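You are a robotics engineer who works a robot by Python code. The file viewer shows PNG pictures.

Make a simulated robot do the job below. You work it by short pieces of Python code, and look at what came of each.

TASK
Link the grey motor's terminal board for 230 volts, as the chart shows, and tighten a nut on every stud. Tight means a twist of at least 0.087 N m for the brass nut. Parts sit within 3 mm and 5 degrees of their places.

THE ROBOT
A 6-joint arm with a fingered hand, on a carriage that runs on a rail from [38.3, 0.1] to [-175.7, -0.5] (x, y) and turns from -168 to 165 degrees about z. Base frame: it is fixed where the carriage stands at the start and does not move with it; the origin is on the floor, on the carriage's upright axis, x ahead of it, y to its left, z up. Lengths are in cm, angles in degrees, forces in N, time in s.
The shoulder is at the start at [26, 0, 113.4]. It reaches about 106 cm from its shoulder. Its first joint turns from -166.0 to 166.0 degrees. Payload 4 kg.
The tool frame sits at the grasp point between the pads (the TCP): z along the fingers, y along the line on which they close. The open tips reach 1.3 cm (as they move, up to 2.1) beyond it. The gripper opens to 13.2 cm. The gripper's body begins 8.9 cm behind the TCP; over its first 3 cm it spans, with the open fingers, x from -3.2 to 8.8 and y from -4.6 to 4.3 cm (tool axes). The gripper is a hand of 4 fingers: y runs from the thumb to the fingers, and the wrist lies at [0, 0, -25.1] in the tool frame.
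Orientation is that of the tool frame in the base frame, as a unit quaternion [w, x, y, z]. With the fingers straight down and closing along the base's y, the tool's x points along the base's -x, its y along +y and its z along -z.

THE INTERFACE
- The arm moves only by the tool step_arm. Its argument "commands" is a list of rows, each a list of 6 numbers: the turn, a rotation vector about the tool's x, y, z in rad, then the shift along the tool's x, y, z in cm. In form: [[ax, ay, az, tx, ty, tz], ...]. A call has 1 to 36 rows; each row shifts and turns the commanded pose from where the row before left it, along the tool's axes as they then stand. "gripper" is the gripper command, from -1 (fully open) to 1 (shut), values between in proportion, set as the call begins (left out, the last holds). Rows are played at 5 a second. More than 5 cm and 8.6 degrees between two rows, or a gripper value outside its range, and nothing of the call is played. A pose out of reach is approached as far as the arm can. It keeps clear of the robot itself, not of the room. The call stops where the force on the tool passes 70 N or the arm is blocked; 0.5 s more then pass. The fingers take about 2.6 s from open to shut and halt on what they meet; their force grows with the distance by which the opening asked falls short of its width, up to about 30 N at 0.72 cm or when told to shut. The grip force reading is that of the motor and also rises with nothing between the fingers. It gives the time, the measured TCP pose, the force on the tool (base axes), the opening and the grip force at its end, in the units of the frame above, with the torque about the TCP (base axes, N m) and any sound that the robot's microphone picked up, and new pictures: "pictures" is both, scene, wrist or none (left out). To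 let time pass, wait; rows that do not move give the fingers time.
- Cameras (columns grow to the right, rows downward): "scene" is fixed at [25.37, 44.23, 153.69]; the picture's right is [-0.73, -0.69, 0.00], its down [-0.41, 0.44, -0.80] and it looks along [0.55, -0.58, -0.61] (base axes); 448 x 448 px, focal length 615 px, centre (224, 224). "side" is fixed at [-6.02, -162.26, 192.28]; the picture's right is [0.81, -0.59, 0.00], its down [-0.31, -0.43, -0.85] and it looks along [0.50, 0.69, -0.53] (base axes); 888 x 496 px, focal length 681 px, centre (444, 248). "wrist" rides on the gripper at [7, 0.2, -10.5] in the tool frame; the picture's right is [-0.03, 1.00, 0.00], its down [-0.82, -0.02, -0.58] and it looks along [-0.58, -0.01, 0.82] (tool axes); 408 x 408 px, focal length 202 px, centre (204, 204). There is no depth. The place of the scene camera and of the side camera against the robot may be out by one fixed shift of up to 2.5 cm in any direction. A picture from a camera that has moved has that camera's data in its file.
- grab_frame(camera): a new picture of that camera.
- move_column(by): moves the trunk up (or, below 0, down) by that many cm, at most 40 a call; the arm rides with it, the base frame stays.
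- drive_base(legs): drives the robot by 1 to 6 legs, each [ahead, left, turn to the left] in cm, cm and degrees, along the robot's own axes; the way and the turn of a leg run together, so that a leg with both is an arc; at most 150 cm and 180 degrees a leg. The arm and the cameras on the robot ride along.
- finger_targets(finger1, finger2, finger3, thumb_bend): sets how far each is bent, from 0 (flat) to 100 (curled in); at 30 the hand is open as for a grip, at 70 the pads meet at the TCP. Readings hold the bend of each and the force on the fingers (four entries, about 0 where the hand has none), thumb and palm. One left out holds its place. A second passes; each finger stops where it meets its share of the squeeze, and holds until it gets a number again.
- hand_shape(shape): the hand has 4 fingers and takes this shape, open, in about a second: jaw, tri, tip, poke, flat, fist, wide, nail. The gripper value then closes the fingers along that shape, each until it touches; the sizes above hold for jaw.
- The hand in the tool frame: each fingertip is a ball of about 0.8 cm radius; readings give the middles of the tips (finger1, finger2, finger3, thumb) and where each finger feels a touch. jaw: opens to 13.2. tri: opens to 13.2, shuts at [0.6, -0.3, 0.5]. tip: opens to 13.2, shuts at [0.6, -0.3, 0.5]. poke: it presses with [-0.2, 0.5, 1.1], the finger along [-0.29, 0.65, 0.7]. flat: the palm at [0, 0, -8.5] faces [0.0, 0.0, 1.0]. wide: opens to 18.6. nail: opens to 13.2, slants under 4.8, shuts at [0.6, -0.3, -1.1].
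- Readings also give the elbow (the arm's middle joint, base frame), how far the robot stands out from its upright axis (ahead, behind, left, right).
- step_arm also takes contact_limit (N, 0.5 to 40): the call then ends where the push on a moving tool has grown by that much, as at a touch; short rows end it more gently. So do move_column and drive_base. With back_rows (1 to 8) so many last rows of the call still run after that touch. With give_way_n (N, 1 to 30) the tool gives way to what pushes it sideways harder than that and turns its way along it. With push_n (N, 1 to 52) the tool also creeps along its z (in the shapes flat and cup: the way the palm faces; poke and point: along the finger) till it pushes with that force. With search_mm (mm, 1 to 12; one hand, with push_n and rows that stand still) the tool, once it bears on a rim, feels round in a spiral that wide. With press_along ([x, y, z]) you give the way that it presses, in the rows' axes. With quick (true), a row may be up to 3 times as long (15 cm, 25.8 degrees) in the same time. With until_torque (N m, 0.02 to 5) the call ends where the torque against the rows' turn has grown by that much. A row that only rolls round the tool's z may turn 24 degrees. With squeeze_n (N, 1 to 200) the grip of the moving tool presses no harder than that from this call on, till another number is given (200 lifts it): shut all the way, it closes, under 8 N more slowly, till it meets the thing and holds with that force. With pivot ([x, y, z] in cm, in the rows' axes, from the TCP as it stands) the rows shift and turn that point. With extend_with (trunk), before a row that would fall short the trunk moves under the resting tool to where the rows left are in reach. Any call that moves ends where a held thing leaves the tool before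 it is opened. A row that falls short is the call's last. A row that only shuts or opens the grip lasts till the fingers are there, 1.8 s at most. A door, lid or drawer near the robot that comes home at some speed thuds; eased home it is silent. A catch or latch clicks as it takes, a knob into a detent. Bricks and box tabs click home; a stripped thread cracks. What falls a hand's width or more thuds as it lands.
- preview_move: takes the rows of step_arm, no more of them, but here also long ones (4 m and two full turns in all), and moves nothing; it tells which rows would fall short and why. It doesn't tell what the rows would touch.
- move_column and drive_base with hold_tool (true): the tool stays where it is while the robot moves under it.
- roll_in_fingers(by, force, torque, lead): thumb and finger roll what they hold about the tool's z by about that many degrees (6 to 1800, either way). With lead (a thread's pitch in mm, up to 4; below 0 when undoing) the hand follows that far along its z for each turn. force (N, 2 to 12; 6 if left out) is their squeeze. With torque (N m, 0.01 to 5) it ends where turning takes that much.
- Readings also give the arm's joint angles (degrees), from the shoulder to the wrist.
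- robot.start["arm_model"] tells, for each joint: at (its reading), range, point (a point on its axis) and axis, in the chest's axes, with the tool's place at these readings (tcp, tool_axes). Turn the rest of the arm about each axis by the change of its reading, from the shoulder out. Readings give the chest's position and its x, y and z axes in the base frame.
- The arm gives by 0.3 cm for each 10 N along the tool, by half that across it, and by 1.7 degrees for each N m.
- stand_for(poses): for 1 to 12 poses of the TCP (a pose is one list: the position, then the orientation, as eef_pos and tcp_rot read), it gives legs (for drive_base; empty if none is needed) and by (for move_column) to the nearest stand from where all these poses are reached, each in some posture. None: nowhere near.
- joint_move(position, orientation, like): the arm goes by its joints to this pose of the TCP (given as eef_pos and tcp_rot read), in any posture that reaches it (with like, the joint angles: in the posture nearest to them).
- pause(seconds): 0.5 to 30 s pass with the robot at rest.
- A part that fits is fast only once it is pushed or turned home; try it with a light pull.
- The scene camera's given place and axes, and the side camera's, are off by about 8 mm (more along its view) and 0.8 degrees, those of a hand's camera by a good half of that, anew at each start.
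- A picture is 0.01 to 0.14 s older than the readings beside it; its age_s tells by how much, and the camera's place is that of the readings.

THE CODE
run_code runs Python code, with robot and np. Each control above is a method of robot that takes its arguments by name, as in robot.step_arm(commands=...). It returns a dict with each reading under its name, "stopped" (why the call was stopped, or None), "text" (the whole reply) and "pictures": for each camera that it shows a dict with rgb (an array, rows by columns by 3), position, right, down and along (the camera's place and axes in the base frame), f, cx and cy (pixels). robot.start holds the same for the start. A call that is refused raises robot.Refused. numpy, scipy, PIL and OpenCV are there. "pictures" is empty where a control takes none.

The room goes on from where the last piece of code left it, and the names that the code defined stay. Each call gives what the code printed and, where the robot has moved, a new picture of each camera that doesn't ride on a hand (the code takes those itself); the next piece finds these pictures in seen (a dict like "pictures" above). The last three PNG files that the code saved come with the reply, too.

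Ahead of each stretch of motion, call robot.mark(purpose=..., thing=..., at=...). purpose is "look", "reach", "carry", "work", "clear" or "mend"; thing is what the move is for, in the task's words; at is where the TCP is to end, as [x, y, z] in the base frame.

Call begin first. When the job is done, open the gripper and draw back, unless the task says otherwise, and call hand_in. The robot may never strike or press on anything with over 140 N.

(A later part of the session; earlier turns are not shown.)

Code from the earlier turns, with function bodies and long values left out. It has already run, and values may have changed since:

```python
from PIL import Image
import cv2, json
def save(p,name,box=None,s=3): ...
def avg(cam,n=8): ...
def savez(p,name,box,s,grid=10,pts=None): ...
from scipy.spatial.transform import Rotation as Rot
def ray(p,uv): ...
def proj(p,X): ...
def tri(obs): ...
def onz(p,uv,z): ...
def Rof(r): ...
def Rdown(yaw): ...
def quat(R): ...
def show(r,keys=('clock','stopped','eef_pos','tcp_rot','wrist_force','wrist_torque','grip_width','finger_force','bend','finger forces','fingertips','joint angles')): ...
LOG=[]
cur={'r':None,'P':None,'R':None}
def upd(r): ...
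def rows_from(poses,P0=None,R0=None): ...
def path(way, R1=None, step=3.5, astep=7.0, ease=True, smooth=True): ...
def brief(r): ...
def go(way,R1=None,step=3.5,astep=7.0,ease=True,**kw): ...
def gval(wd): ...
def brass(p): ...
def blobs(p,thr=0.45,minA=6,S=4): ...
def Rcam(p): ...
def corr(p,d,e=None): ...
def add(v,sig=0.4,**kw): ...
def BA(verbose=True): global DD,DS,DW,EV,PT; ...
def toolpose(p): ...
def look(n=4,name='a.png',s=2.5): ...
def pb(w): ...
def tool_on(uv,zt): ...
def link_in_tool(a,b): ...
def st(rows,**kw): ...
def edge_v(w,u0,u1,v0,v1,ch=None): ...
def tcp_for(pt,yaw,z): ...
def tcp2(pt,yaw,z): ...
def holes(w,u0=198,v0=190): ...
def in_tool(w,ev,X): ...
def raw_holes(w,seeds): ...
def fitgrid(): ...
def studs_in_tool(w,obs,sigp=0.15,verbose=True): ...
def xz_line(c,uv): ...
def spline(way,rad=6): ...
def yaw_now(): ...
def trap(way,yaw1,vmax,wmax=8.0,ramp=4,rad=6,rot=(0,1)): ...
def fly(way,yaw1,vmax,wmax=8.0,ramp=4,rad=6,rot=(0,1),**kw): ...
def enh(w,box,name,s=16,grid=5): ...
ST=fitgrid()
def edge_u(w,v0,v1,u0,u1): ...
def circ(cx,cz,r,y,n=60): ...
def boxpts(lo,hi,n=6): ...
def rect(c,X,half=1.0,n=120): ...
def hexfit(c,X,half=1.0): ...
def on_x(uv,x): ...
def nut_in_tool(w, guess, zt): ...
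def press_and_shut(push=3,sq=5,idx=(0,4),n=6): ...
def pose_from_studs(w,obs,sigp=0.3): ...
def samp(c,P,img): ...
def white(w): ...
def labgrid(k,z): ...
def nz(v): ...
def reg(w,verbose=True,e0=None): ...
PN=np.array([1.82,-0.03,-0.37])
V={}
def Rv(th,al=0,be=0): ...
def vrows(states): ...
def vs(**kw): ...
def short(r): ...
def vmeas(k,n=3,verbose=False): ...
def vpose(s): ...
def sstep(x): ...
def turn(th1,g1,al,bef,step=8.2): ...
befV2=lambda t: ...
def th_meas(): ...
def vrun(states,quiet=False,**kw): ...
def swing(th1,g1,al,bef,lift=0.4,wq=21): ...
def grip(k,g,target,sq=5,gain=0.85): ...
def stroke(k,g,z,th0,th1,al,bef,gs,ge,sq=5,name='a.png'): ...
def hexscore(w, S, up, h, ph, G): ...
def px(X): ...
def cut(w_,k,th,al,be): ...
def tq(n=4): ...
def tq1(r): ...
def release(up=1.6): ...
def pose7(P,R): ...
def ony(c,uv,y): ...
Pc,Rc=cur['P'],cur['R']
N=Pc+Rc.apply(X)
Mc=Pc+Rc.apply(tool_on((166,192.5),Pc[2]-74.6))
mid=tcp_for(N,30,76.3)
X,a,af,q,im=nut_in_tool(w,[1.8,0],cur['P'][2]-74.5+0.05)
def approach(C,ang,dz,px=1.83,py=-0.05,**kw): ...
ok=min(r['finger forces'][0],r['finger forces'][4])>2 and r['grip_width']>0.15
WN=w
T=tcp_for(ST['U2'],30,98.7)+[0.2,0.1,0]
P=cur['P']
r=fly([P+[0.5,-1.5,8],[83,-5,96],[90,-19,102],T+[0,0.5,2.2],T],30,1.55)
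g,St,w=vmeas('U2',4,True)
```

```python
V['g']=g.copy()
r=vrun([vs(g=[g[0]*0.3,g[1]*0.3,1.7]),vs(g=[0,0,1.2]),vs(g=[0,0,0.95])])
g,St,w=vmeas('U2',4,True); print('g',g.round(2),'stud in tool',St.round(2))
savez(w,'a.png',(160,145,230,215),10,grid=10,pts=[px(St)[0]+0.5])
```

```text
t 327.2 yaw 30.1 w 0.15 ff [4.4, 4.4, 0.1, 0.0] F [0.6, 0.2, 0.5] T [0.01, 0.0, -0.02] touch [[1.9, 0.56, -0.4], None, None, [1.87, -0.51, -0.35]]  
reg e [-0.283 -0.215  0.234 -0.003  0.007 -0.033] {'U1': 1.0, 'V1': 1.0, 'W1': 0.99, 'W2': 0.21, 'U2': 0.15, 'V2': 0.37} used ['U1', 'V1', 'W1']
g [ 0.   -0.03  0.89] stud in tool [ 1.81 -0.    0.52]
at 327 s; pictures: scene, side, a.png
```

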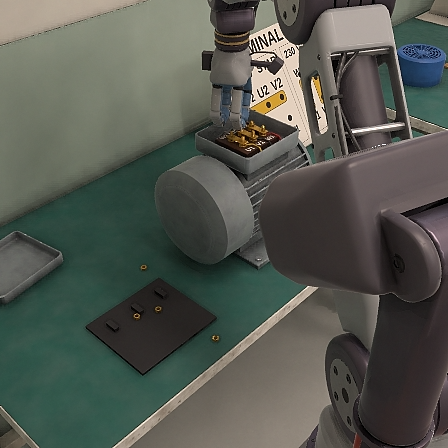

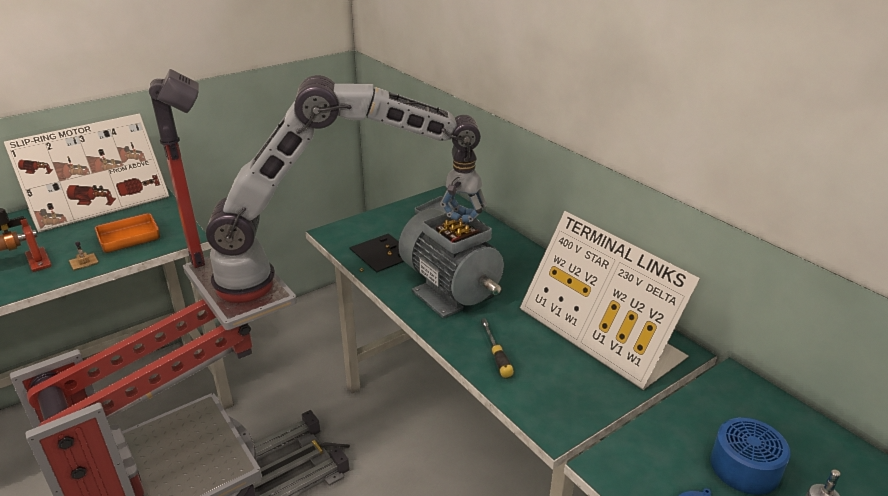

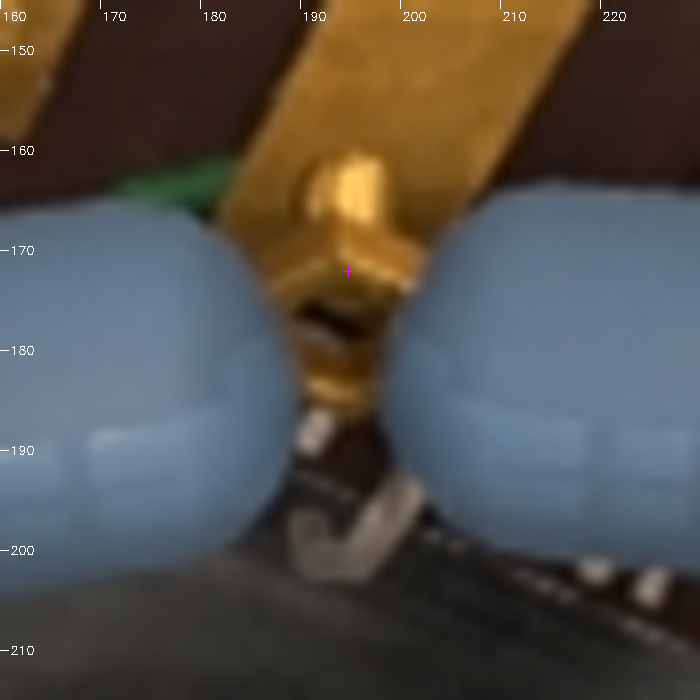

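```python
V['g']=g.copy()
def lower(z1,step=0.1):
    g0=V['g']; n=int(np.ceil((g0[2]-z1)/step))
    return vrun([vs(g=[g0[0]*max(0,1-(i+1)/2),g0[1]*max(0,1-(i+1)/2),g0[2]+(z1-g0[2])*(i+1)/n]) for i in range(n)],contact_limit=2.5)
r=lower(-0.15)
g,St,w=vmeas('U2',4,True); print('g',g.round(2),'stud in tool',St.round(2),V)
savez(w,'a.png',(160,145,230,215),10,grid=10,pts=[px(St)[0]+0.5])
```

```text
t 329.3 yaw 30.1 w 0.11 ff [4.3, 4.3, 0.0, 0.0] F [-1.0, -0.2, 0.4] T [-0.01, 0.01, 0.0] touch [[2.09, 0.44, -0.37], None, None, [1.94, -0.61, -0.26]] stopped in row 8: the force on the tool changed by as much as was asked; the commanded pose now lies on the row's line, as far along as the tool got 
reg e [-0.232 -0.111  0.147 -0.003  0.006 -0.063] {'U1': 1.0, 'V1': 1.0, 'W1': 0.99, 'W2': 0.17, 'U2': 0.17, 'V2': 0.24} used ['U1', 'V1', 'W1']
g [0.08 0.05 0.37] stud in tool [ 1.91 -0.03 -0.  ] {'th': 30.0, 'al': 0.0, 'be': 0.0, 'g': array([ 0.   , -0.   ,  0.133])}
at 329 s; pictures: scene, side, a.png
```

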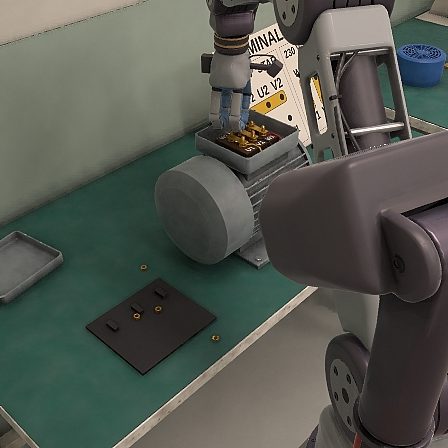

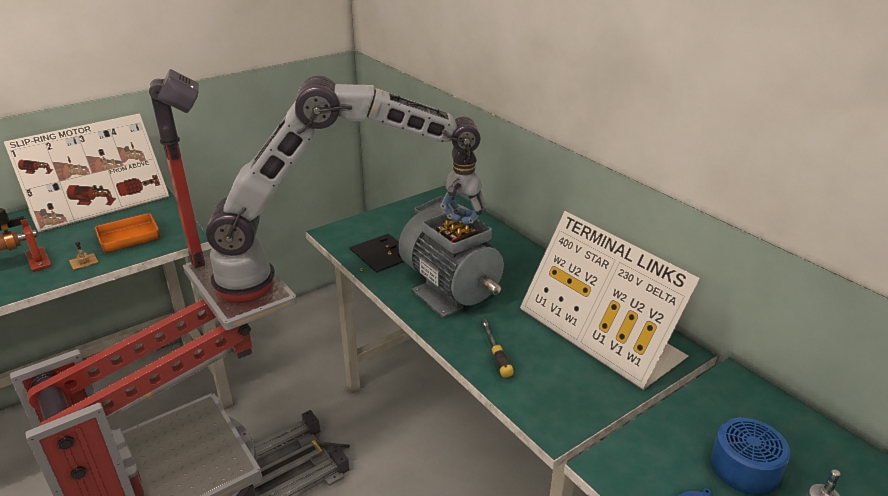

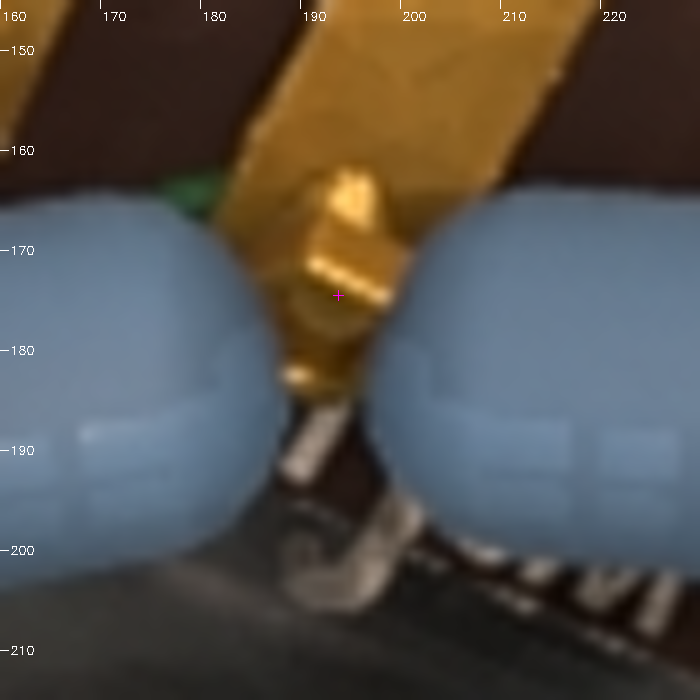

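```python
w=avg('wrist',10)
def crop(w,box=(176,156,212,192),s=20,gain=1.0):
    im=np.clip(np.asarray(w['rgb'])*gain,0,255).astype('uint8')[box[1]:box[3],box[0]:box[2]]
    im=(255*(im/255.)**0.7).astype('uint8')
    im=cv2.resize(im,None,fx=s,fy=s,interpolation=cv2.INTER_LANCZOS4).copy()
    for x in range(-(-box[0]//5)*5,box[2],5): cv2.putText(im,str(x),((x-box[0])*s+2,14),0,0.4,(255,255,255),1); cv2.line(im,((x-box[0])*s,0),((x-box[0])*s,8),(255,255,255),1)
    for y in range(-(-box[1]//5)*5,box[3],5): cv2.putText(im,str(y),(10,(y-box[1])*s+4),0,0.4,(255,255,255),1); cv2.line(im,(0,(y-box[1])*s),(8,(y-box[1])*s),(255,255,255),1)
    return im
Image.fromarray(np.hstack([crop(WN,gain=1.5),crop(w)])).save('a.png')
print(LOG[-2]['fingertips'],LOG[-1]['fingertips'],LOG[-1]['text'])
```

```text
[[1.73, 1.05, -1.09], [-1.74, 0.63, -1.1], [-1.8, -0.76, -1.21], [1.72, -1.01, -1.07]] [[1.73, 1.05, -1.09], [-1.74, 0.63, -1.1], [-1.8, -0.76, -1.21], [1.82, -1.08, -1.02]] clock: 329.3
eef_pos: [95.55, -31.68, 97.19]
tcp_rot: [0.001, -0.26, 0.966, -0.003]
wrist_force: [-1.0, -0.2, 0.4]
wrist_torque: [-0.01, 0.01, 0.0]
grip_width: 0.11
finger_force: 5.0
shape: nail
bend: [74.0, 76.0, 75.0, 59.0]
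finger forces: [4.3, 0.0, 0.0, 0.0, 4.3, 0.0]
fingertips: [[1.73, 1.05, -1.09], [-1.74, 0.63, -1.1], [-1.8, -0.76, -1.21], [1.82, -1.08, -1.02]]
touch: [[2.09, 0.44, -0.37], -, -, [1.94, -0.61, -0.26]]
joint angles: [30.4, 32.2, 0.0, 79.3, -0.2, 68.3, -150.5]
elbow: [63.94, -13.08, 132.46]
joints allow a turn about the tool's z of: [320.0, -20.0]
trunk travel left (down, up): [-30.0, 32.8]
robot x, y, heading: [10.13, 0.12, 0.2]
stands out: [90.8, 209.2, 24.6, 38.7]
chest position: [41.61, 0.02, 98.57]
chest axes: [[1.0, -0.0001, 0.0], [0.0001, 1.0, 0.0], [0.0, 0.0, 1.0]]
stopped in row 8: the force on the tool changed by as much as was asked; the commanded pose now lies on the row's line, as far along as the tool got
at 329 s; pictures: a.png
```

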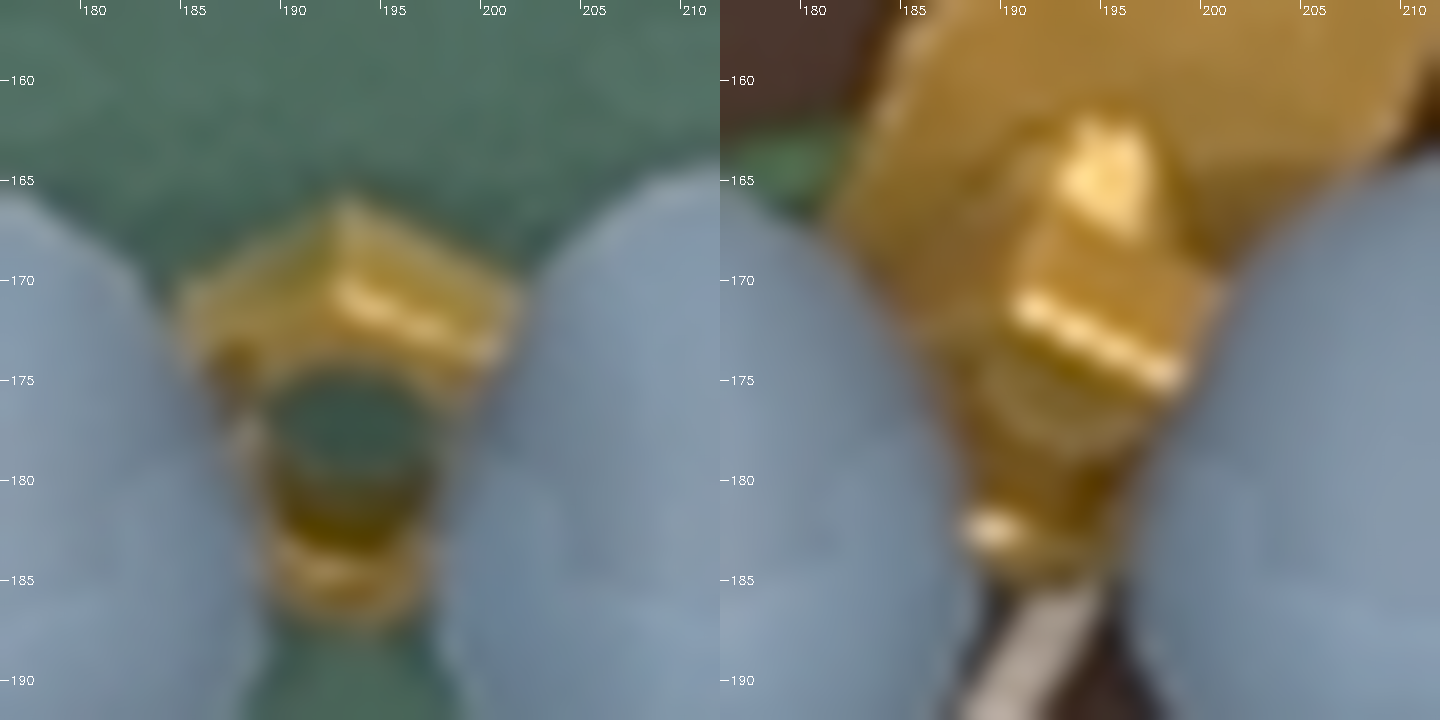

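```python
robot.mark(purpose='mend',thing='brass nut on stud U2',at=[95.45,-31.7,97.1])
V['g']=g.copy()
r=vrun([vs(),vs(g=[0.02,0.01,0.3]),vs(g=[0,0,0.22])],gripper=gval(0.75))
g,St,w=vmeas('U2',6,True); print('g',g.round(2),'stud in tool',St.round(2))
Image.fromarray(crop(w)).save('a.png')
```

```text
t 330.7 yaw 30.1 w 0.75 ff [0.0, 0.0, 0.0, 0.0] F [-0.1, -0.5, 0.3] T [-0.02, -0.01, 0.0] touch None  
reg e [-0.149 -0.16   0.222 -0.001  0.003  0.013] {'U1': 1.0, 'V1': 1.0, 'W1': 0.99, 'W2': 0.18, 'U2': 0.4, 'V2': 0.2} used ['U1', 'V1', 'W1']
g [ 0.03 -0.03  0.28] stud in tool [ 1.83  0.01 -0.09]
at 331 s; pictures: scene, side, a.png
```

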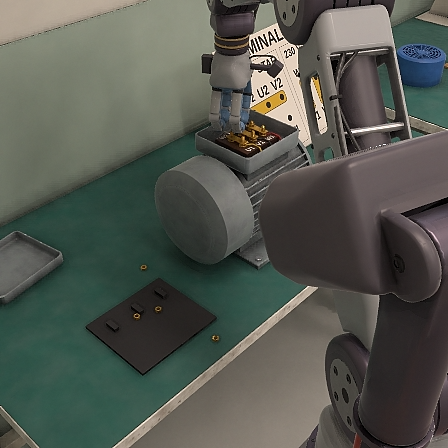

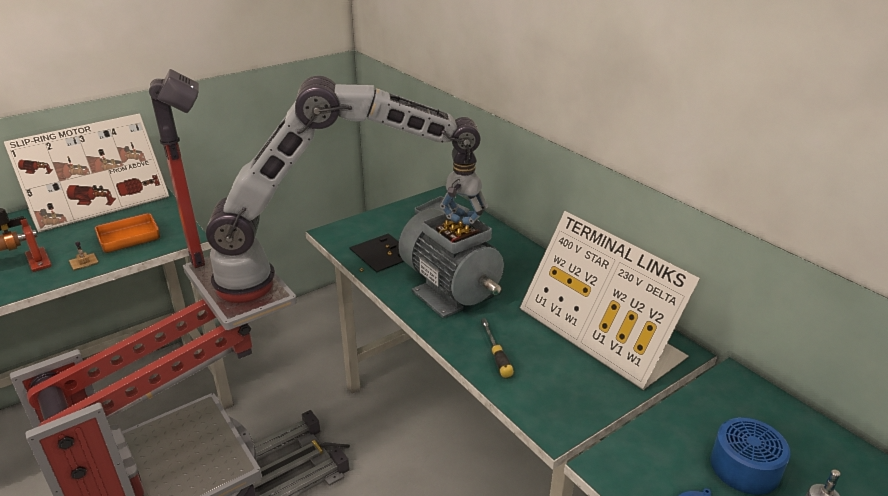

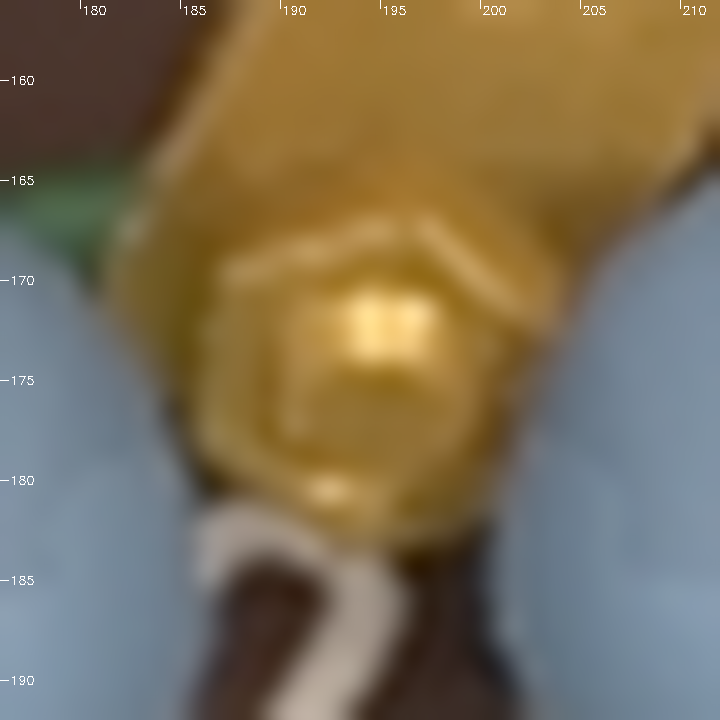

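```python
def turn(th1,g1,alf,bef,step=8.2):
    th0,g0=V['th'],V['g']; g1=np.array(g1,float); F=lambda f:(f if callable(f) else (lambda t:f)); alf,bef=F(alf),F(bef)
    u=np.linspace(0,1,400); th=th0+(th1-th0)*u
    al=np.array([alf(t) for t in th]); be=np.array([bef(t) for t in th]); al=al+(V['al']-al[0])*(1-u); be=be+(V['be']-be[0])*(1-u)
    R=Rot.concatenate([Rv(*x) for x in zip(th,al,be)]); s=np.r_[0,np.cumsum(np.degrees((R[:-1].inv()*R[1:]).magnitude()))]
    n=max(2,int(np.ceil(s[-1]/step+0.8))); inc=np.ones(n); inc[0]=inc[-1]=0.6; q=np.interp(np.cumsum(inc)/inc.sum()*s[-1],s,u)
    return [vs(th=th0+(th1-th0)*x,g=g0+(g1-g0)*x,al=float(np.interp(x,u,al)),be=float(np.interp(x,u,be))) for x in q]
ramp=lambda t,a,b: float((lambda x:x*x*(3-2*x))(np.clip((t-a)/(b-a),0,1)))
robot.mark(purpose='work',thing='brass nut on stud U2',at=[92.3,-33.8,96.9])
V['g']=g.copy()
r=vrun([vs(th=24,g=[0,0,0.05]),vs(th=18,g=[0,0,-0.2])],gripper=gval(1.2))
s0=vs(); r=vrun([s0,s0,s0],gripper=1,squeeze_n=5)
g,St,w=vmeas('U2',3); print('g',g.round(2))
if min(r['finger forces'][0],r['finger forces'][4])>1.5 and r['grip_width']>0.15:
    r=vrun(turn(-150,[-0.08,0,-0.30],lambda t:18*ramp(t,-20,-85),lambda t:12*ramp(t,-20,-75)),contact_limit=8)
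    g1,St,w=vmeas('U2',4,True); print('  end g',g1.round(2),'twist',round(tq1(r),3)); savez(w,'b.png',(0,0,408,408),2,grid=0); Image.fromarray(crop(w)).save('a.png')
```

```text
t 331.6 yaw 17.8 w 1.12 ff [0.6, 0.1, 0.1, 0.0] F [-0.5, -0.4, 0.7] T [-0.02, 0.0, 0.04] touch [[1.32, 2.62, -0.82], None, None, None]  
t 332.9 yaw 18.1 w 0.22 ff [5.2, 4.7, 0.0, 0.0] F [0.09, -0.5, 1.35] T [-0.02, 0.01, -0.07] touch [[1.93, 0.52, -0.42], None, None, [1.76, -0.5, -0.45]]  
g [-0.01  0.04 -0.09]
t 337.8 yaw -148.3 w 0.2 ff [7.2, 5.5, 0.0, 0.0] F [0.9, -2.6, 3.4] T [0.04, -0.11, -0.06] touch [[1.72, 0.51, -0.38], None, None, [2.02, -0.58, -0.39]]  
reg e [ 0.081 -0.095 -0.149 -0.02  -0.011 -0.073] {'U1': -0.08, 'V1': -0.14, 'W1': 0.41, 'W2': 0.96, 'U2': 0.96, 'V2': 0.58} used ['W2', 'U2']
  end g [ 0.06  0.03 -0.23] twist -0.01
at 338 s; pictures: scene, side, b.png, a.png
```

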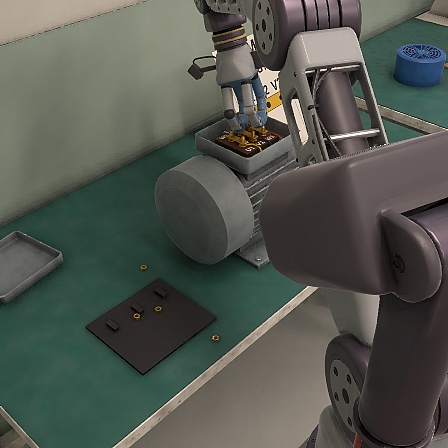

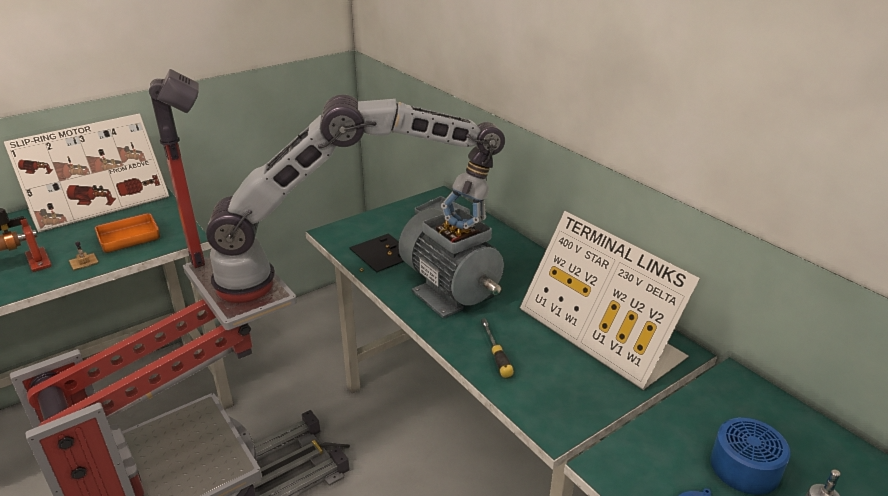

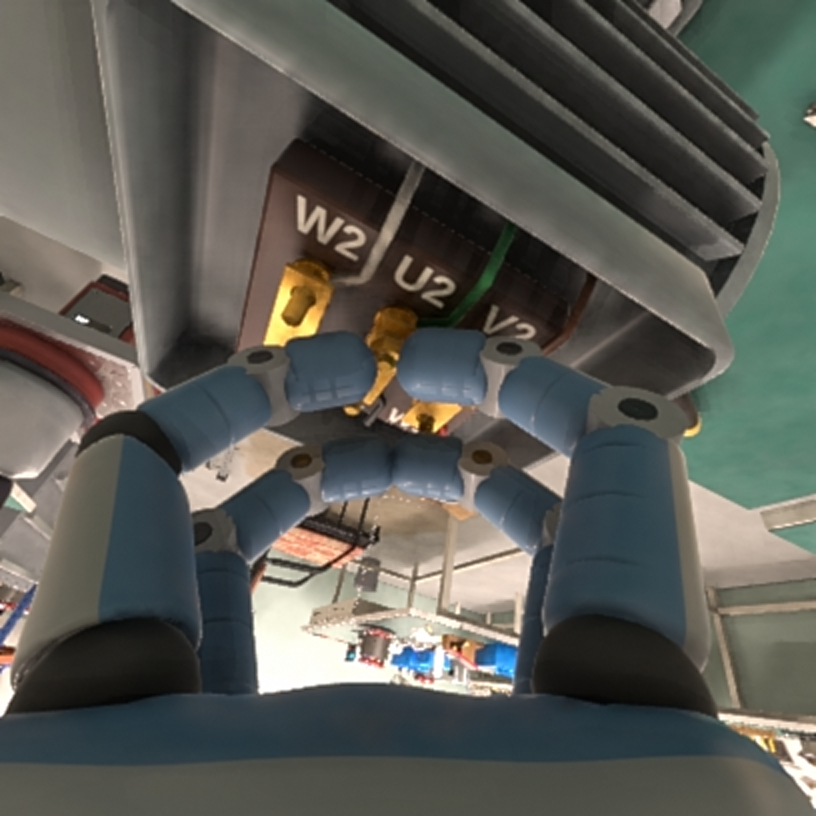

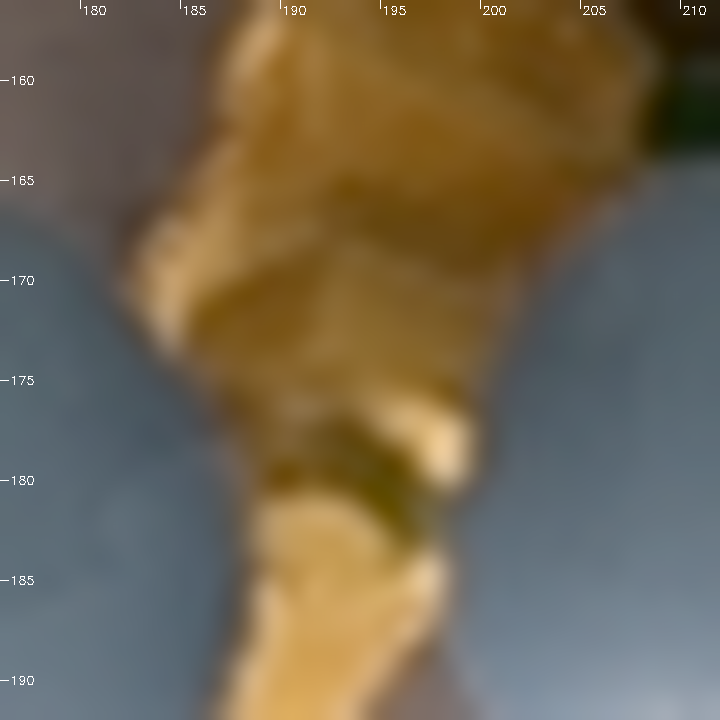

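```python
def swing(th1,g1,alf,bef,lift=0.4,wq=21):
    th0,g0=V['th'],V['g']; g1=np.array(g1,float); top=max(g0[2],g1[2])+lift; F=lambda f:(f if callable(f) else (lambda t:f)); alf,bef=F(alf),F(bef)
    u=np.linspace(0,1,400); th=th0+(th1-th0)*u
    al=np.array([alf(t) for t in th]); be=np.array([bef(t) for t in th]); al=al+(V['al']-al[0])*(1-u); be=be+(V['be']-be[0])*(1-u)
    R=Rot.concatenate([Rv(*x) for x in zip(th,al,be)]); s=np.r_[0,np.cumsum(np.degrees((R[:-1].inv()*R[1:]).magnitude()))]
    n=max(4,int(np.ceil(s[-1]/wq+1.4))); inc=np.ones(n); inc[0]=inc[-1]=0.15; inc[1]=inc[-2]=0.75
    while (inc/inc.sum()*s[-1]).max()>24: inc=np.insert(inc,len(inc)//2,1.0)
    q=np.interp(np.cumsum(inc)/inc.sum()*s[-1],s,u); out=[vs()]
    for i,x in enumerate(q):
        g=g0+(g1-g0)*x
        if i<len(q)-1: g[2]=top
        out.append(vs(th=th0+(th1-th0)*x,al=float(np.interp(x,u,al)),be=float(np.interp(x,u,be)),g=g))
    return out
def held(r): return min(r['finger forces'][0],r['finger forces'][4])>1.2 and 0.05<r['grip_width']<0.65
def line(tag,r,g):
    t=r.get('touch') or [None]*4
    print(tag,'t',r['clock'],'g',np.round(g,2),'w',r['grip_width'],'ff',[r['finger forces'][i] for i in (0,4,1,2)],'F',np.round(r.get('mean force',r['wrist_force']),1),'tw %.3f'%tq1(r),t[0],t[3],t[1] or '',t[2] or '',r['stopped'] or '')
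def ztar(J,deg): return max(J['cap'],-0.17-0.09*deg/360)
def back(J,th=None):
    th=J['th0'] if th is None else th; z=ztar(J,J['deg'])
    r=vrun(swing(th,J['os']+[0,0,z],J['al'],J['be']),quiet=True,gripper=gval(1.3),quick=True)
    g,St,w=vmeas(J['k'],4); J['g']=g; J['pics'].append(cut(w,J['k'],V['th'],V['al'],V['be'])); J['w']=w
    err=g-[0,0,z]; J['os']=J['os']-0.55*np.clip(err,-.3,.3); line('  open',r,g); return r
def pinch(J,sq=5,n=3):
    err=J['g']-[0,0,ztar(J,J['deg'])]; d=-0.75*err*(np.abs(err)>0.07); s0=vs(g=V['g']+d)
    r=vrun([s0]*n,quiet=True,gripper=1,squeeze_n=sq); line('  shut',r,J['g']+d); return r
def forth(J,th1=None,hold=0,**kw):
    full=th1 is None; th1=J['th1'] if full else th1; th0=V['th']; f=(th1-th0)/(J['th1']-th0); z=ztar(J,J['deg']+abs(th1-th0))
    ge=V['g']+f*(J['oe']+[0,0,ztar(J,J['deg']+abs(J['th1']-th0))]-V['g'])
    sts=turn(th1,ge,J['al'],J['be']); r=vrun(sts+[sts[-1]]*hold,quiet=True,**({'contact_limit':9}|kw)); J['deg']+=abs(V['th']-th0)
    g,St,w=vmeas(J['k'],2); J['w1']=w
    if abs(th1-J['th1'])<1 and not r['stopped']:
        err=g-[0,0,z]; J['oe']=J['oe']-np.array([.5,.5,.3])*np.clip(err,-.25,.25)
    line('%4d  '%J['deg'],r,g); return r
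def run(J,n):
    for i in range(n):
        r=back(J)
        if r['stopped'] or np.abs(J['g'][:2]).max()>0.45: return False
        r=pinch(J)
        if not held(r): print('no grip'); return False
        r=forth(J)
        if r['stopped'] or not held(r): print('stop'); return False
    return True
def show(J,n=6,name='a.png'):
    ims=J['pics'][-n:]; ims=ims+[ims[0]*0]*(-len(ims)%3)
    Image.fromarray(np.vstack([np.hstack(ims[i:i+3]) for i in range(0,len(ims),3)])).resize((1080,420*len(ims)//3)).save(name)
JU2=J=dict(k='U2',th0=-30,th1=-150,al=18,be=12,cap=-0.46,deg=168,os=np.array([0,0,-0.03]),oe=np.array([-0.11,-0.02,-0.06]),pics=[])
print(run(J,3)); show(J)
```

```text
open t 341.3 g [-0.19  0.09 -0.22] w 1.23 ff [0.0, 0.0, 0.1, 0.0] F [-0.8 -0.9 -0.1] tw -0.022 None None   
  shut t 342.4 g [-0.05  0.02 -0.22] w 0.31 ff [4.9, 4.8, 0.1, 0.1] F [-0.   0.7  1.1] tw -0.019 [1.71, 0.49, -0.48] [1.93, -0.57, -0.56]   
 288   t 346.0 g [ 0.    0.   -0.28] w 0.24 ff [6.7, 7.2, 0.0, 0.0] F [ 0.2 -2.   4.1] tw 0.004 [1.9, 0.51, -0.24] [1.99, -0.54, -0.47]   
  open t 349.4 g [ 0.07  0.06 -0.3 ] w 1.22 ff [0.0, 0.0, 0.0, 0.0] F [-0.4 -0.3  0.7] tw -0.018 None None   
  shut t 350.9 g [ 0.07  0.06 -0.3 ] w 0.29 ff [5.4, 5.0, 0.0, 0.0] F [-0.   0.3  1. ] tw -0.005 [1.89, 0.39, -0.41] [2.01, -0.72, -0.53]   
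 408   t 354.4 g [ 0.01 -0.08 -0.33] w 0.29 ff [6.7, 8.4, 0.0, 0.1] F [ 0.9 -1.8  4.6] tw 0.037 [1.89, 0.37, -0.47] [1.96, -0.53, -0.47]   
  open t 358.3 g [-0.05 -0.07 -0.3 ] w 1.24 ff [0.1, 0.0, 0.0, 0.0] F [ 0.3  0.6 -0.4] tw 0.022 None None   
  shut t 359.5 g [-0.05 -0.07 -0.3 ] w 0.16 ff [5.2, 4.9, 0.0, 0.0] F [0.2 0.4 0.9] tw -0.022 [1.87, 0.51, -0.41] [1.98, -0.56, -0.56]   
 528   t 363.1 g [-0.04 -0.01 -0.31] w 0.15 ff [6.5, 7.2, 0.0, 0.0] F [-0.1 -0.8  4.7] tw 0.042 [1.9, 0.53, -0.32] [2.04, -0.52, -0.4]   
True
at 363 s; pictures: scene, side, a.png
```

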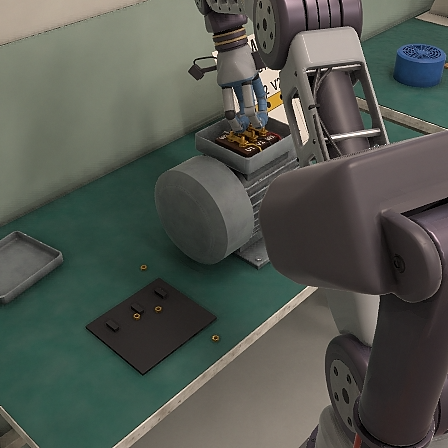

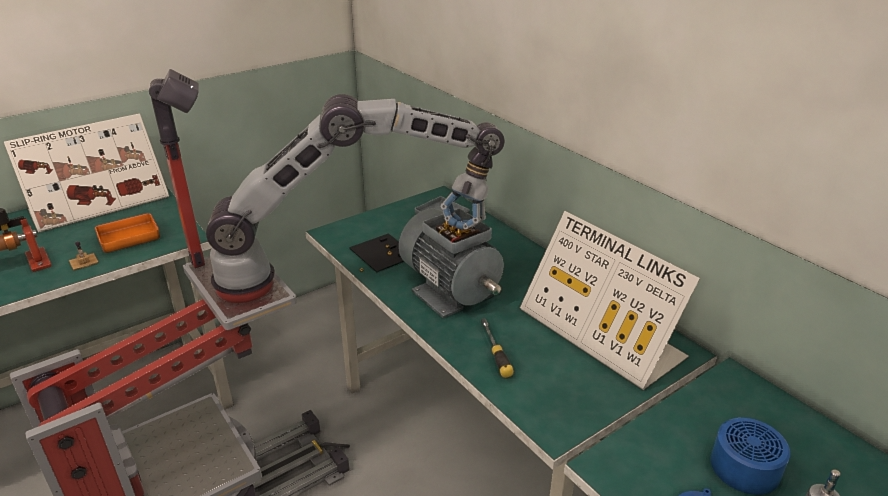

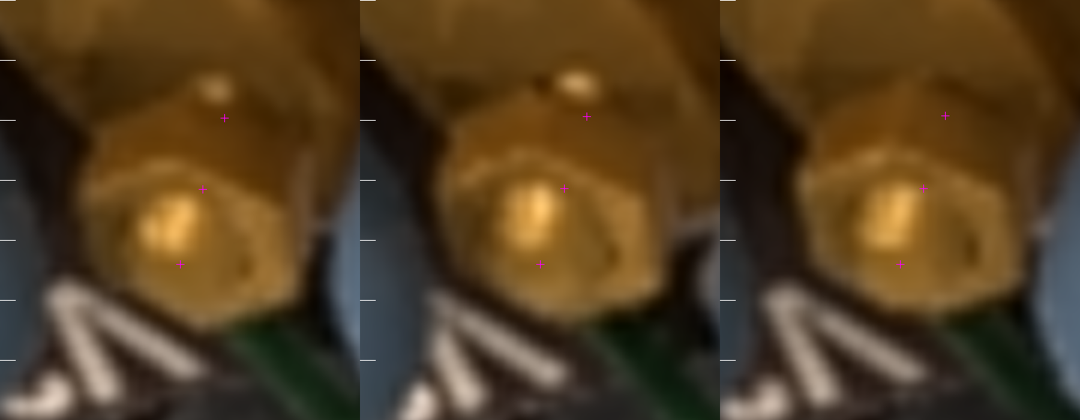

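```python
print(run(J,6)); show(J)
```

```text
open t 366.7 g [ 0.    0.05 -0.32] w 1.2 ff [0.0, 0.0, 0.0, 0.0] F [0.7 0.  0.6] tw 0.036 None None   
  shut t 368.0 g [ 0.    0.05 -0.32] w 0.22 ff [4.1, 4.3, 0.0, 0.0] F [-0.   0.2  0.7] tw -0.007 [1.8, 0.41, -0.4] [1.83, -0.58, -0.4]   
 648   t 371.7 g [ 0.06  0.   -0.36] w 0.21 ff [5.7, 8.3, 0.0, 0.0] F [ 0.2 -0.2  4.3] tw 0.025 [1.67, 0.48, -0.27] [2.11, -0.6, -0.34]   
  open t 375.2 g [-0.03  0.06 -0.41] w 1.33 ff [0.0, 0.1, 0.0, 0.1] F [-0.6  1.   0.4] tw 0.001 None None   
  shut t 376.6 g [-0.03  0.06 -0.35] w 0.26 ff [5.2, 4.7, 0.1, 0.0] F [0.6 0.7 0.4] tw 0.027 [1.84, 0.53, -0.45] [2.16, -0.53, -0.49]   
 768   t 380.2 g [-0.   -0.01 -0.41] w 0.22 ff [6.6, 5.4, 0.1, 0.0] F [ 0.7 -1.7  2. ] tw -0.006 [1.87, 0.49, -0.31] [2.12, -0.5, -0.47]   
  open t 383.3 g [ 0.02  0.03 -0.31] w 1.36 ff [0.0, 0.1, 0.1, 0.0] F [ 0.3 -0.4  0.2] tw 0.016 None None   
  shut t 384.6 g [ 0.02  0.03 -0.31] w 0.18 ff [5.5, 4.7, 0.0, 0.0] F [0.3 0.4 0.7] tw -0.031 [2.12, 0.52, -0.33] [2.2, -0.64, -0.34]   
 888   t 388.2 g [-0.02 -0.04 -0.39] w 0.21 ff [7.1, 7.3, 0.0, 0.0] F [-1.6 -2.5  5.4] tw 0.005 [1.93, 0.53, -0.37] [2.13, -0.61, -0.39]   
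  open t 391.6 g [-0.   -0.11 -0.4 ] w 1.22 ff [0.4, 0.0, 0.0, 0.1] F [ 0.6 -0.1 -0.7] tw 0.004 [2.09, 0.9, -0.31] None   
  shut t 393.1 g [-0.   -0.03 -0.4 ] w 0.24 ff [4.1, 5.6, 0.0, 0.0] F [-0.5 -0.4  1.9] tw 0.040 [2.09, 0.48, -0.41] [2.09, -0.51, -0.58]   
1008   t 396.8 g [ 0.01  0.05 -0.43] w 0.22 ff [5.4, 8.1, 0.0, 0.1] F [1.2 1.  6.2] tw 0.025 [2.05, 0.57, -0.42] [2.12, -0.48, -0.42]   
  open t 400.2 g [-0.05 -0.02 -0.45] w 1.23 ff [0.1, 0.0, 0.0, 0.0] F [ 0.  -0.2  0.8] tw 0.017 None None   
  shut t 401.5 g [-0.05 -0.02 -0.45] w 0.25 ff [4.9, 5.2, 0.0, 0.0] F [-0.2 -0.1  0.6] tw 0.008 [2.03, 0.43, -0.4] [2.09, -0.53, -0.5]   
1128   t 405.1 g [-0.02 -0.03 -0.47] w 0.21 ff [7.5, 6.7, 0.1, 0.1] F [ 0.4 -2.6  4.6] tw -0.015 [1.94, 0.45, -0.37] [2.07, -0.51, -0.48]   
  open t 408.7 g [ 0.05  0.05 -0.52] w 1.32 ff [0.3, 0.0, 0.0, 0.1] F [-1.5 -0.1  0.3] tw 0.005 None None   
  shut t 410.2 g [ 0.05  0.05 -0.52] w 0.33 ff [3.9, 4.6, 0.1, 0.0] F [-0.1  0.   0.9] tw 0.030 [2.11, 0.4, -0.41] [2.09, -0.56, -0.48]   
1248   t 413.8 g [ 0.03  0.01 -0.48] w 0.24 ff [5.7, 5.3, 0.0, 0.0] F [ 1.3 -1.6  1.9] tw -0.012 [1.84, 0.54, -0.43] [2.06, -0.53, -0.49]   
True
at 414 s; pictures: scene, side, a.png
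```

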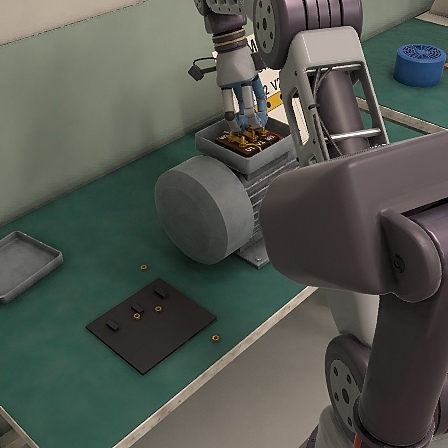

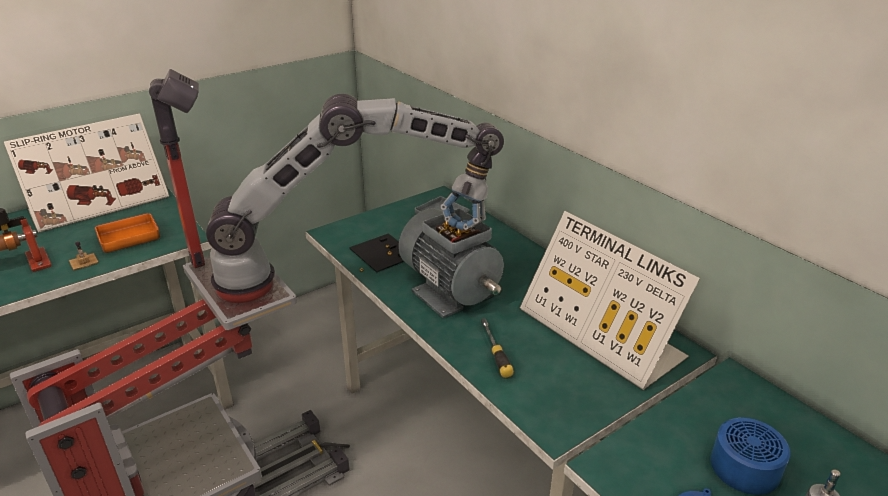

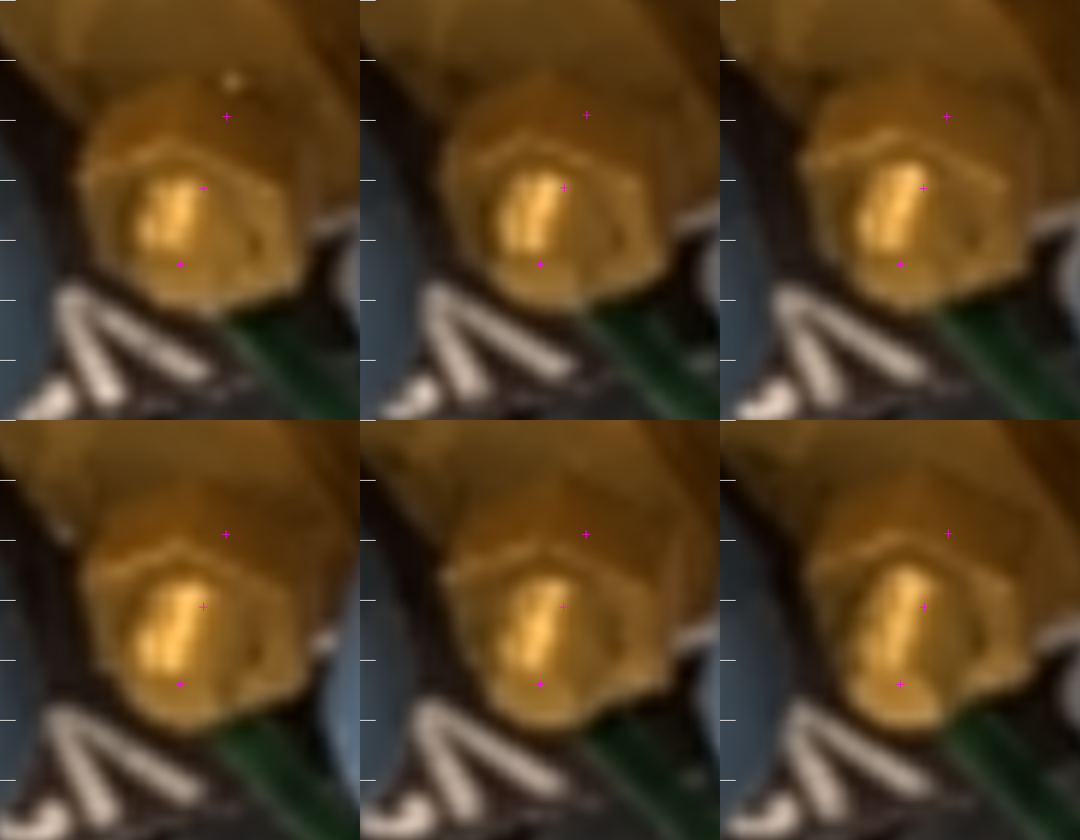

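```python
def tq1(r):
    t=r.get('touch') or [None]*4; C=PN+[0.12,0,0]
    if t[0] and t[3] and abs(t[0][1])<0.85 and abs(t[3][1])<0.85: C=0.4*C+0.6*(np.array(t[0])+t[3])/2
    F=np.array(r.get('mean force',r['wrist_force'])); return float((np.array(r['wrist_torque'])-np.cross(Rv(V['th'],V['al'],V['be']).apply(C)/100,F))[2])
def tq(n=2): return np.array([tq1(upd(robot.pause(seconds=0.5))) for i in range(n)])
print(run(J,1))
r=back(J); r=pinch(J,18,4)
r=forth(J,-85,hold=2); Image.fromarray(crop(J['w1'])).save('b.png'); show(J,3)
```

```text
open t 416.9 g [ 0.2  -0.06 -0.44] w 1.25 ff [0.1, 0.0, 0.1, 0.0] F [ 0.1 -0.1  0.7] tw -0.021 None None   
  shut t 417.9 g [ 0.05 -0.06 -0.44] w 0.38 ff [4.3, 2.9, 0.0, 0.1] F [0.3 0.3 0.5] tw -0.021 [2.05, 0.49, -0.35] [2.03, -0.45, -0.66]   
1368   t 421.6 g [ 0.03  0.04 -0.51] w 0.24 ff [6.3, 3.4, 0.1, 0.0] F [ 1.5 -2.4  1.8] tw -0.014 [1.76, 0.42, -0.37] [2.11, -0.49, -0.48]   
True
  open t 424.5 g [-0.17 -0.11 -0.45] w 1.27 ff [0.1, 0.0, 0.0, 0.0] F [1.2 1.1 0.5] tw 0.010 None None   
  shut t 425.8 g [-0.04 -0.03 -0.45] w 0.22 ff [14.3, 14.4, 0.0, 0.0] F [-0.3  0.2  0.8] tw 0.000 [2.01, 0.56, -0.4] [2.1, -0.65, -0.38]   
1423   t 427.9 g [ 0.05  0.02 -0.35] w 0.09 ff [16.0, 15.8, 0.1, 0.1] F [ 1.  -1.9  2.7] tw 0.036 [1.92, 0.45, -0.25] [2.18, -0.61, -0.4]
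at 428 s; pictures: scene, side, b.png, a.png
```

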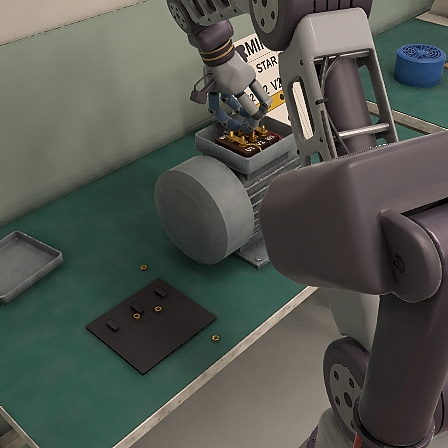

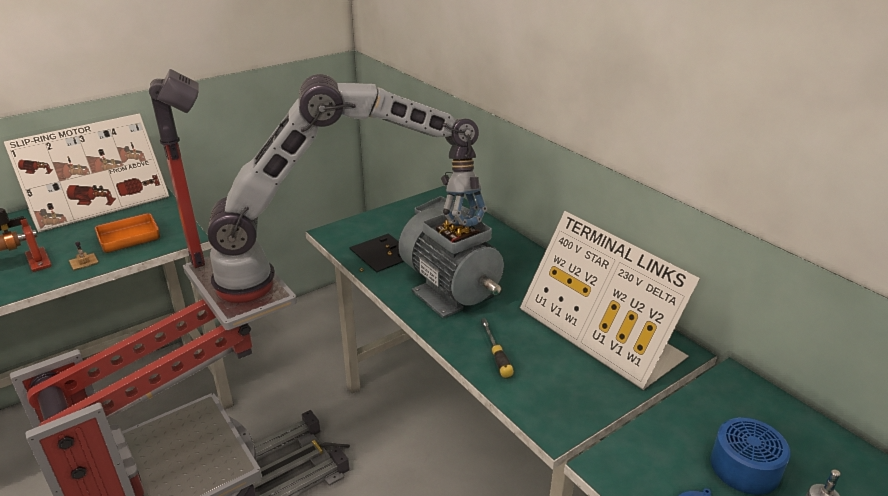

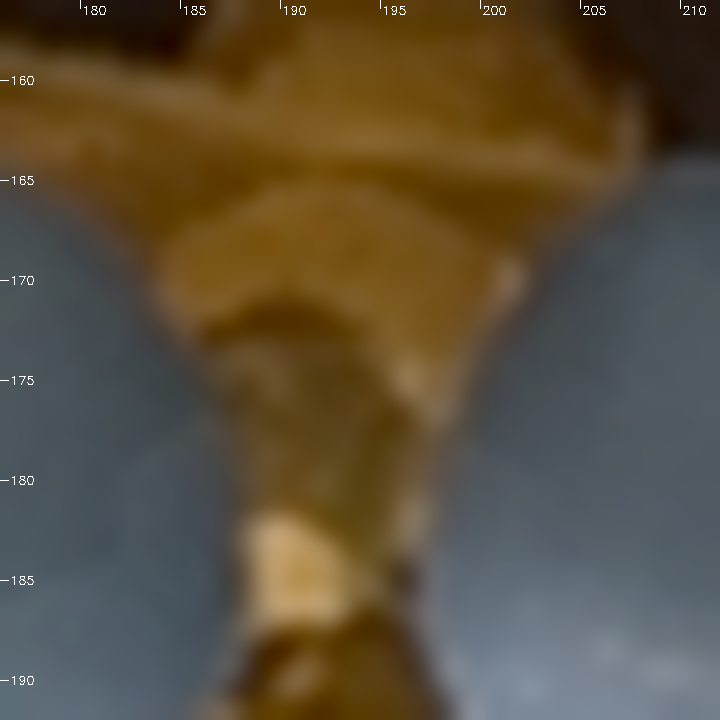

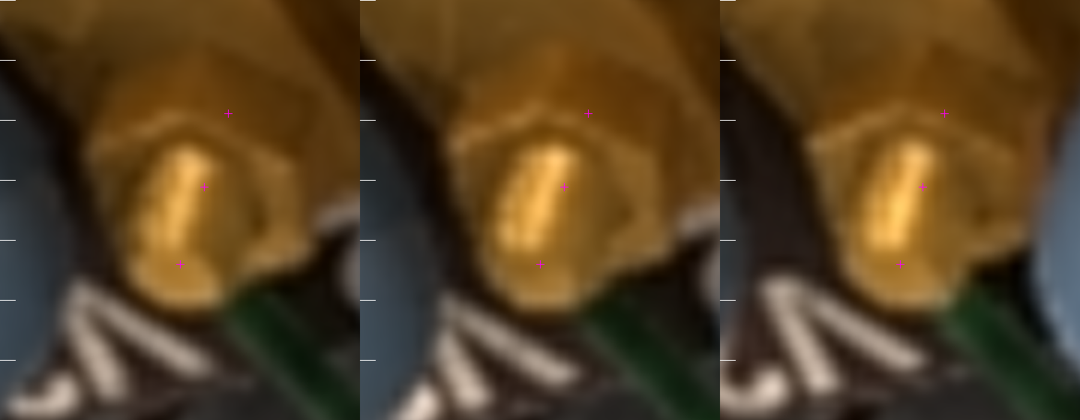

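```python
r=forth(J,-120,hold=2); Image.fromarray(crop(J['w1'])).save('b.png')
if tq1(r)<0.09:
    r=forth(J,-150,hold=2); Image.fromarray(crop(J['w1'])).save('a.png')
```

```text
1458   t 429.8 g [ 0.14  0.04 -0.42] w 0.01 ff [19.8, 19.0, 0.1, 0.0] F [ 3.5 -0.1  2. ] tw 0.119 [1.72, 0.49, -0.36] [1.9, -0.73, -0.21]
at 430 s; pictures: scene, side, b.png
```

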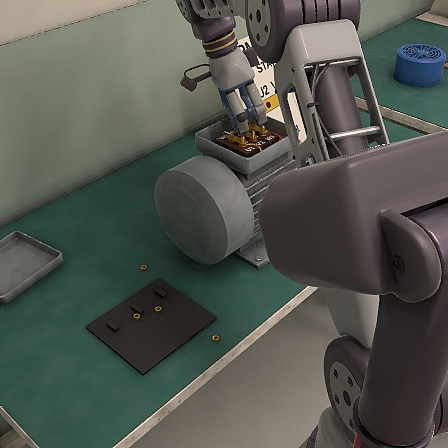

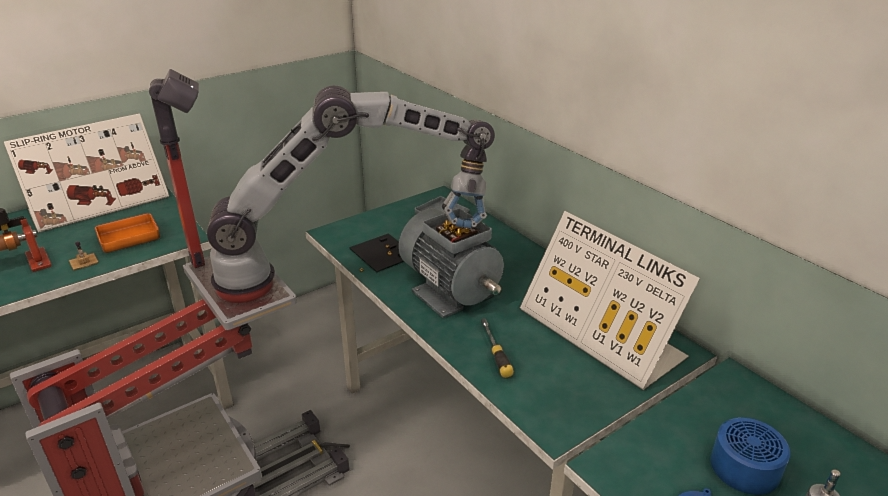

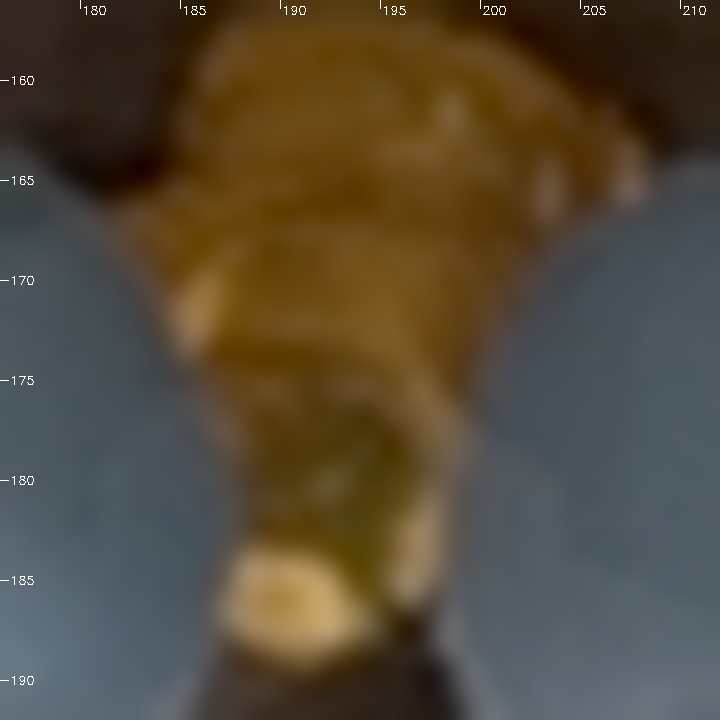

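```python
for i in range(3):
    r=upd(robot.pause(seconds=0.5)); line('hold',r,[0,0,0]); print(r['wrist_torque'],r['fingertips'])
w=avg('wrist',8); savez(w,'a.png',(120,110,280,250),6,grid=10)
```

```text
hold t 430.3 g [0 0 0] w 0.01 ff [20.0, 18.9, 0.0, 0.0] F [2.4 0.4 2. ] tw 0.096 [1.8, 0.53, -0.29] [1.88, -0.69, -0.19]   
[0.04, -0.04, 0.06] [[1.84, 1.03, -1.03], [-1.85, 0.52, -1.27], [-1.84, -0.54, -1.32], [1.91, -1.04, -0.9]]
hold t 430.8 g [0 0 0] w 0.01 ff [19.8, 19.0, 0.0, 0.0] F [2.7 0.4 2.6] tw 0.122 [1.87, 0.53, -0.33] [1.99, -0.71, -0.28]   
[0.05, -0.05, 0.08] [[1.84, 1.03, -1.03], [-1.85, 0.52, -1.27], [-1.84, -0.54, -1.32], [1.91, -1.04, -0.9]]
hold t 431.3 g [0 0 0] w 0.01 ff [19.7, 18.7, 0.0, 0.1] F [2.8 1.  2.2] tw -0.002 [1.76, 0.53, -0.29] [1.99, -0.74, -0.13]   
[0.02, -0.08, -0.04] [[1.84, 1.03, -1.03], [-1.85, 0.52, -1.27], [-1.84, -0.54, -1.32], [1.91, -1.04, -0.9]]
at 431 s; pictures: scene, side, a.png
```

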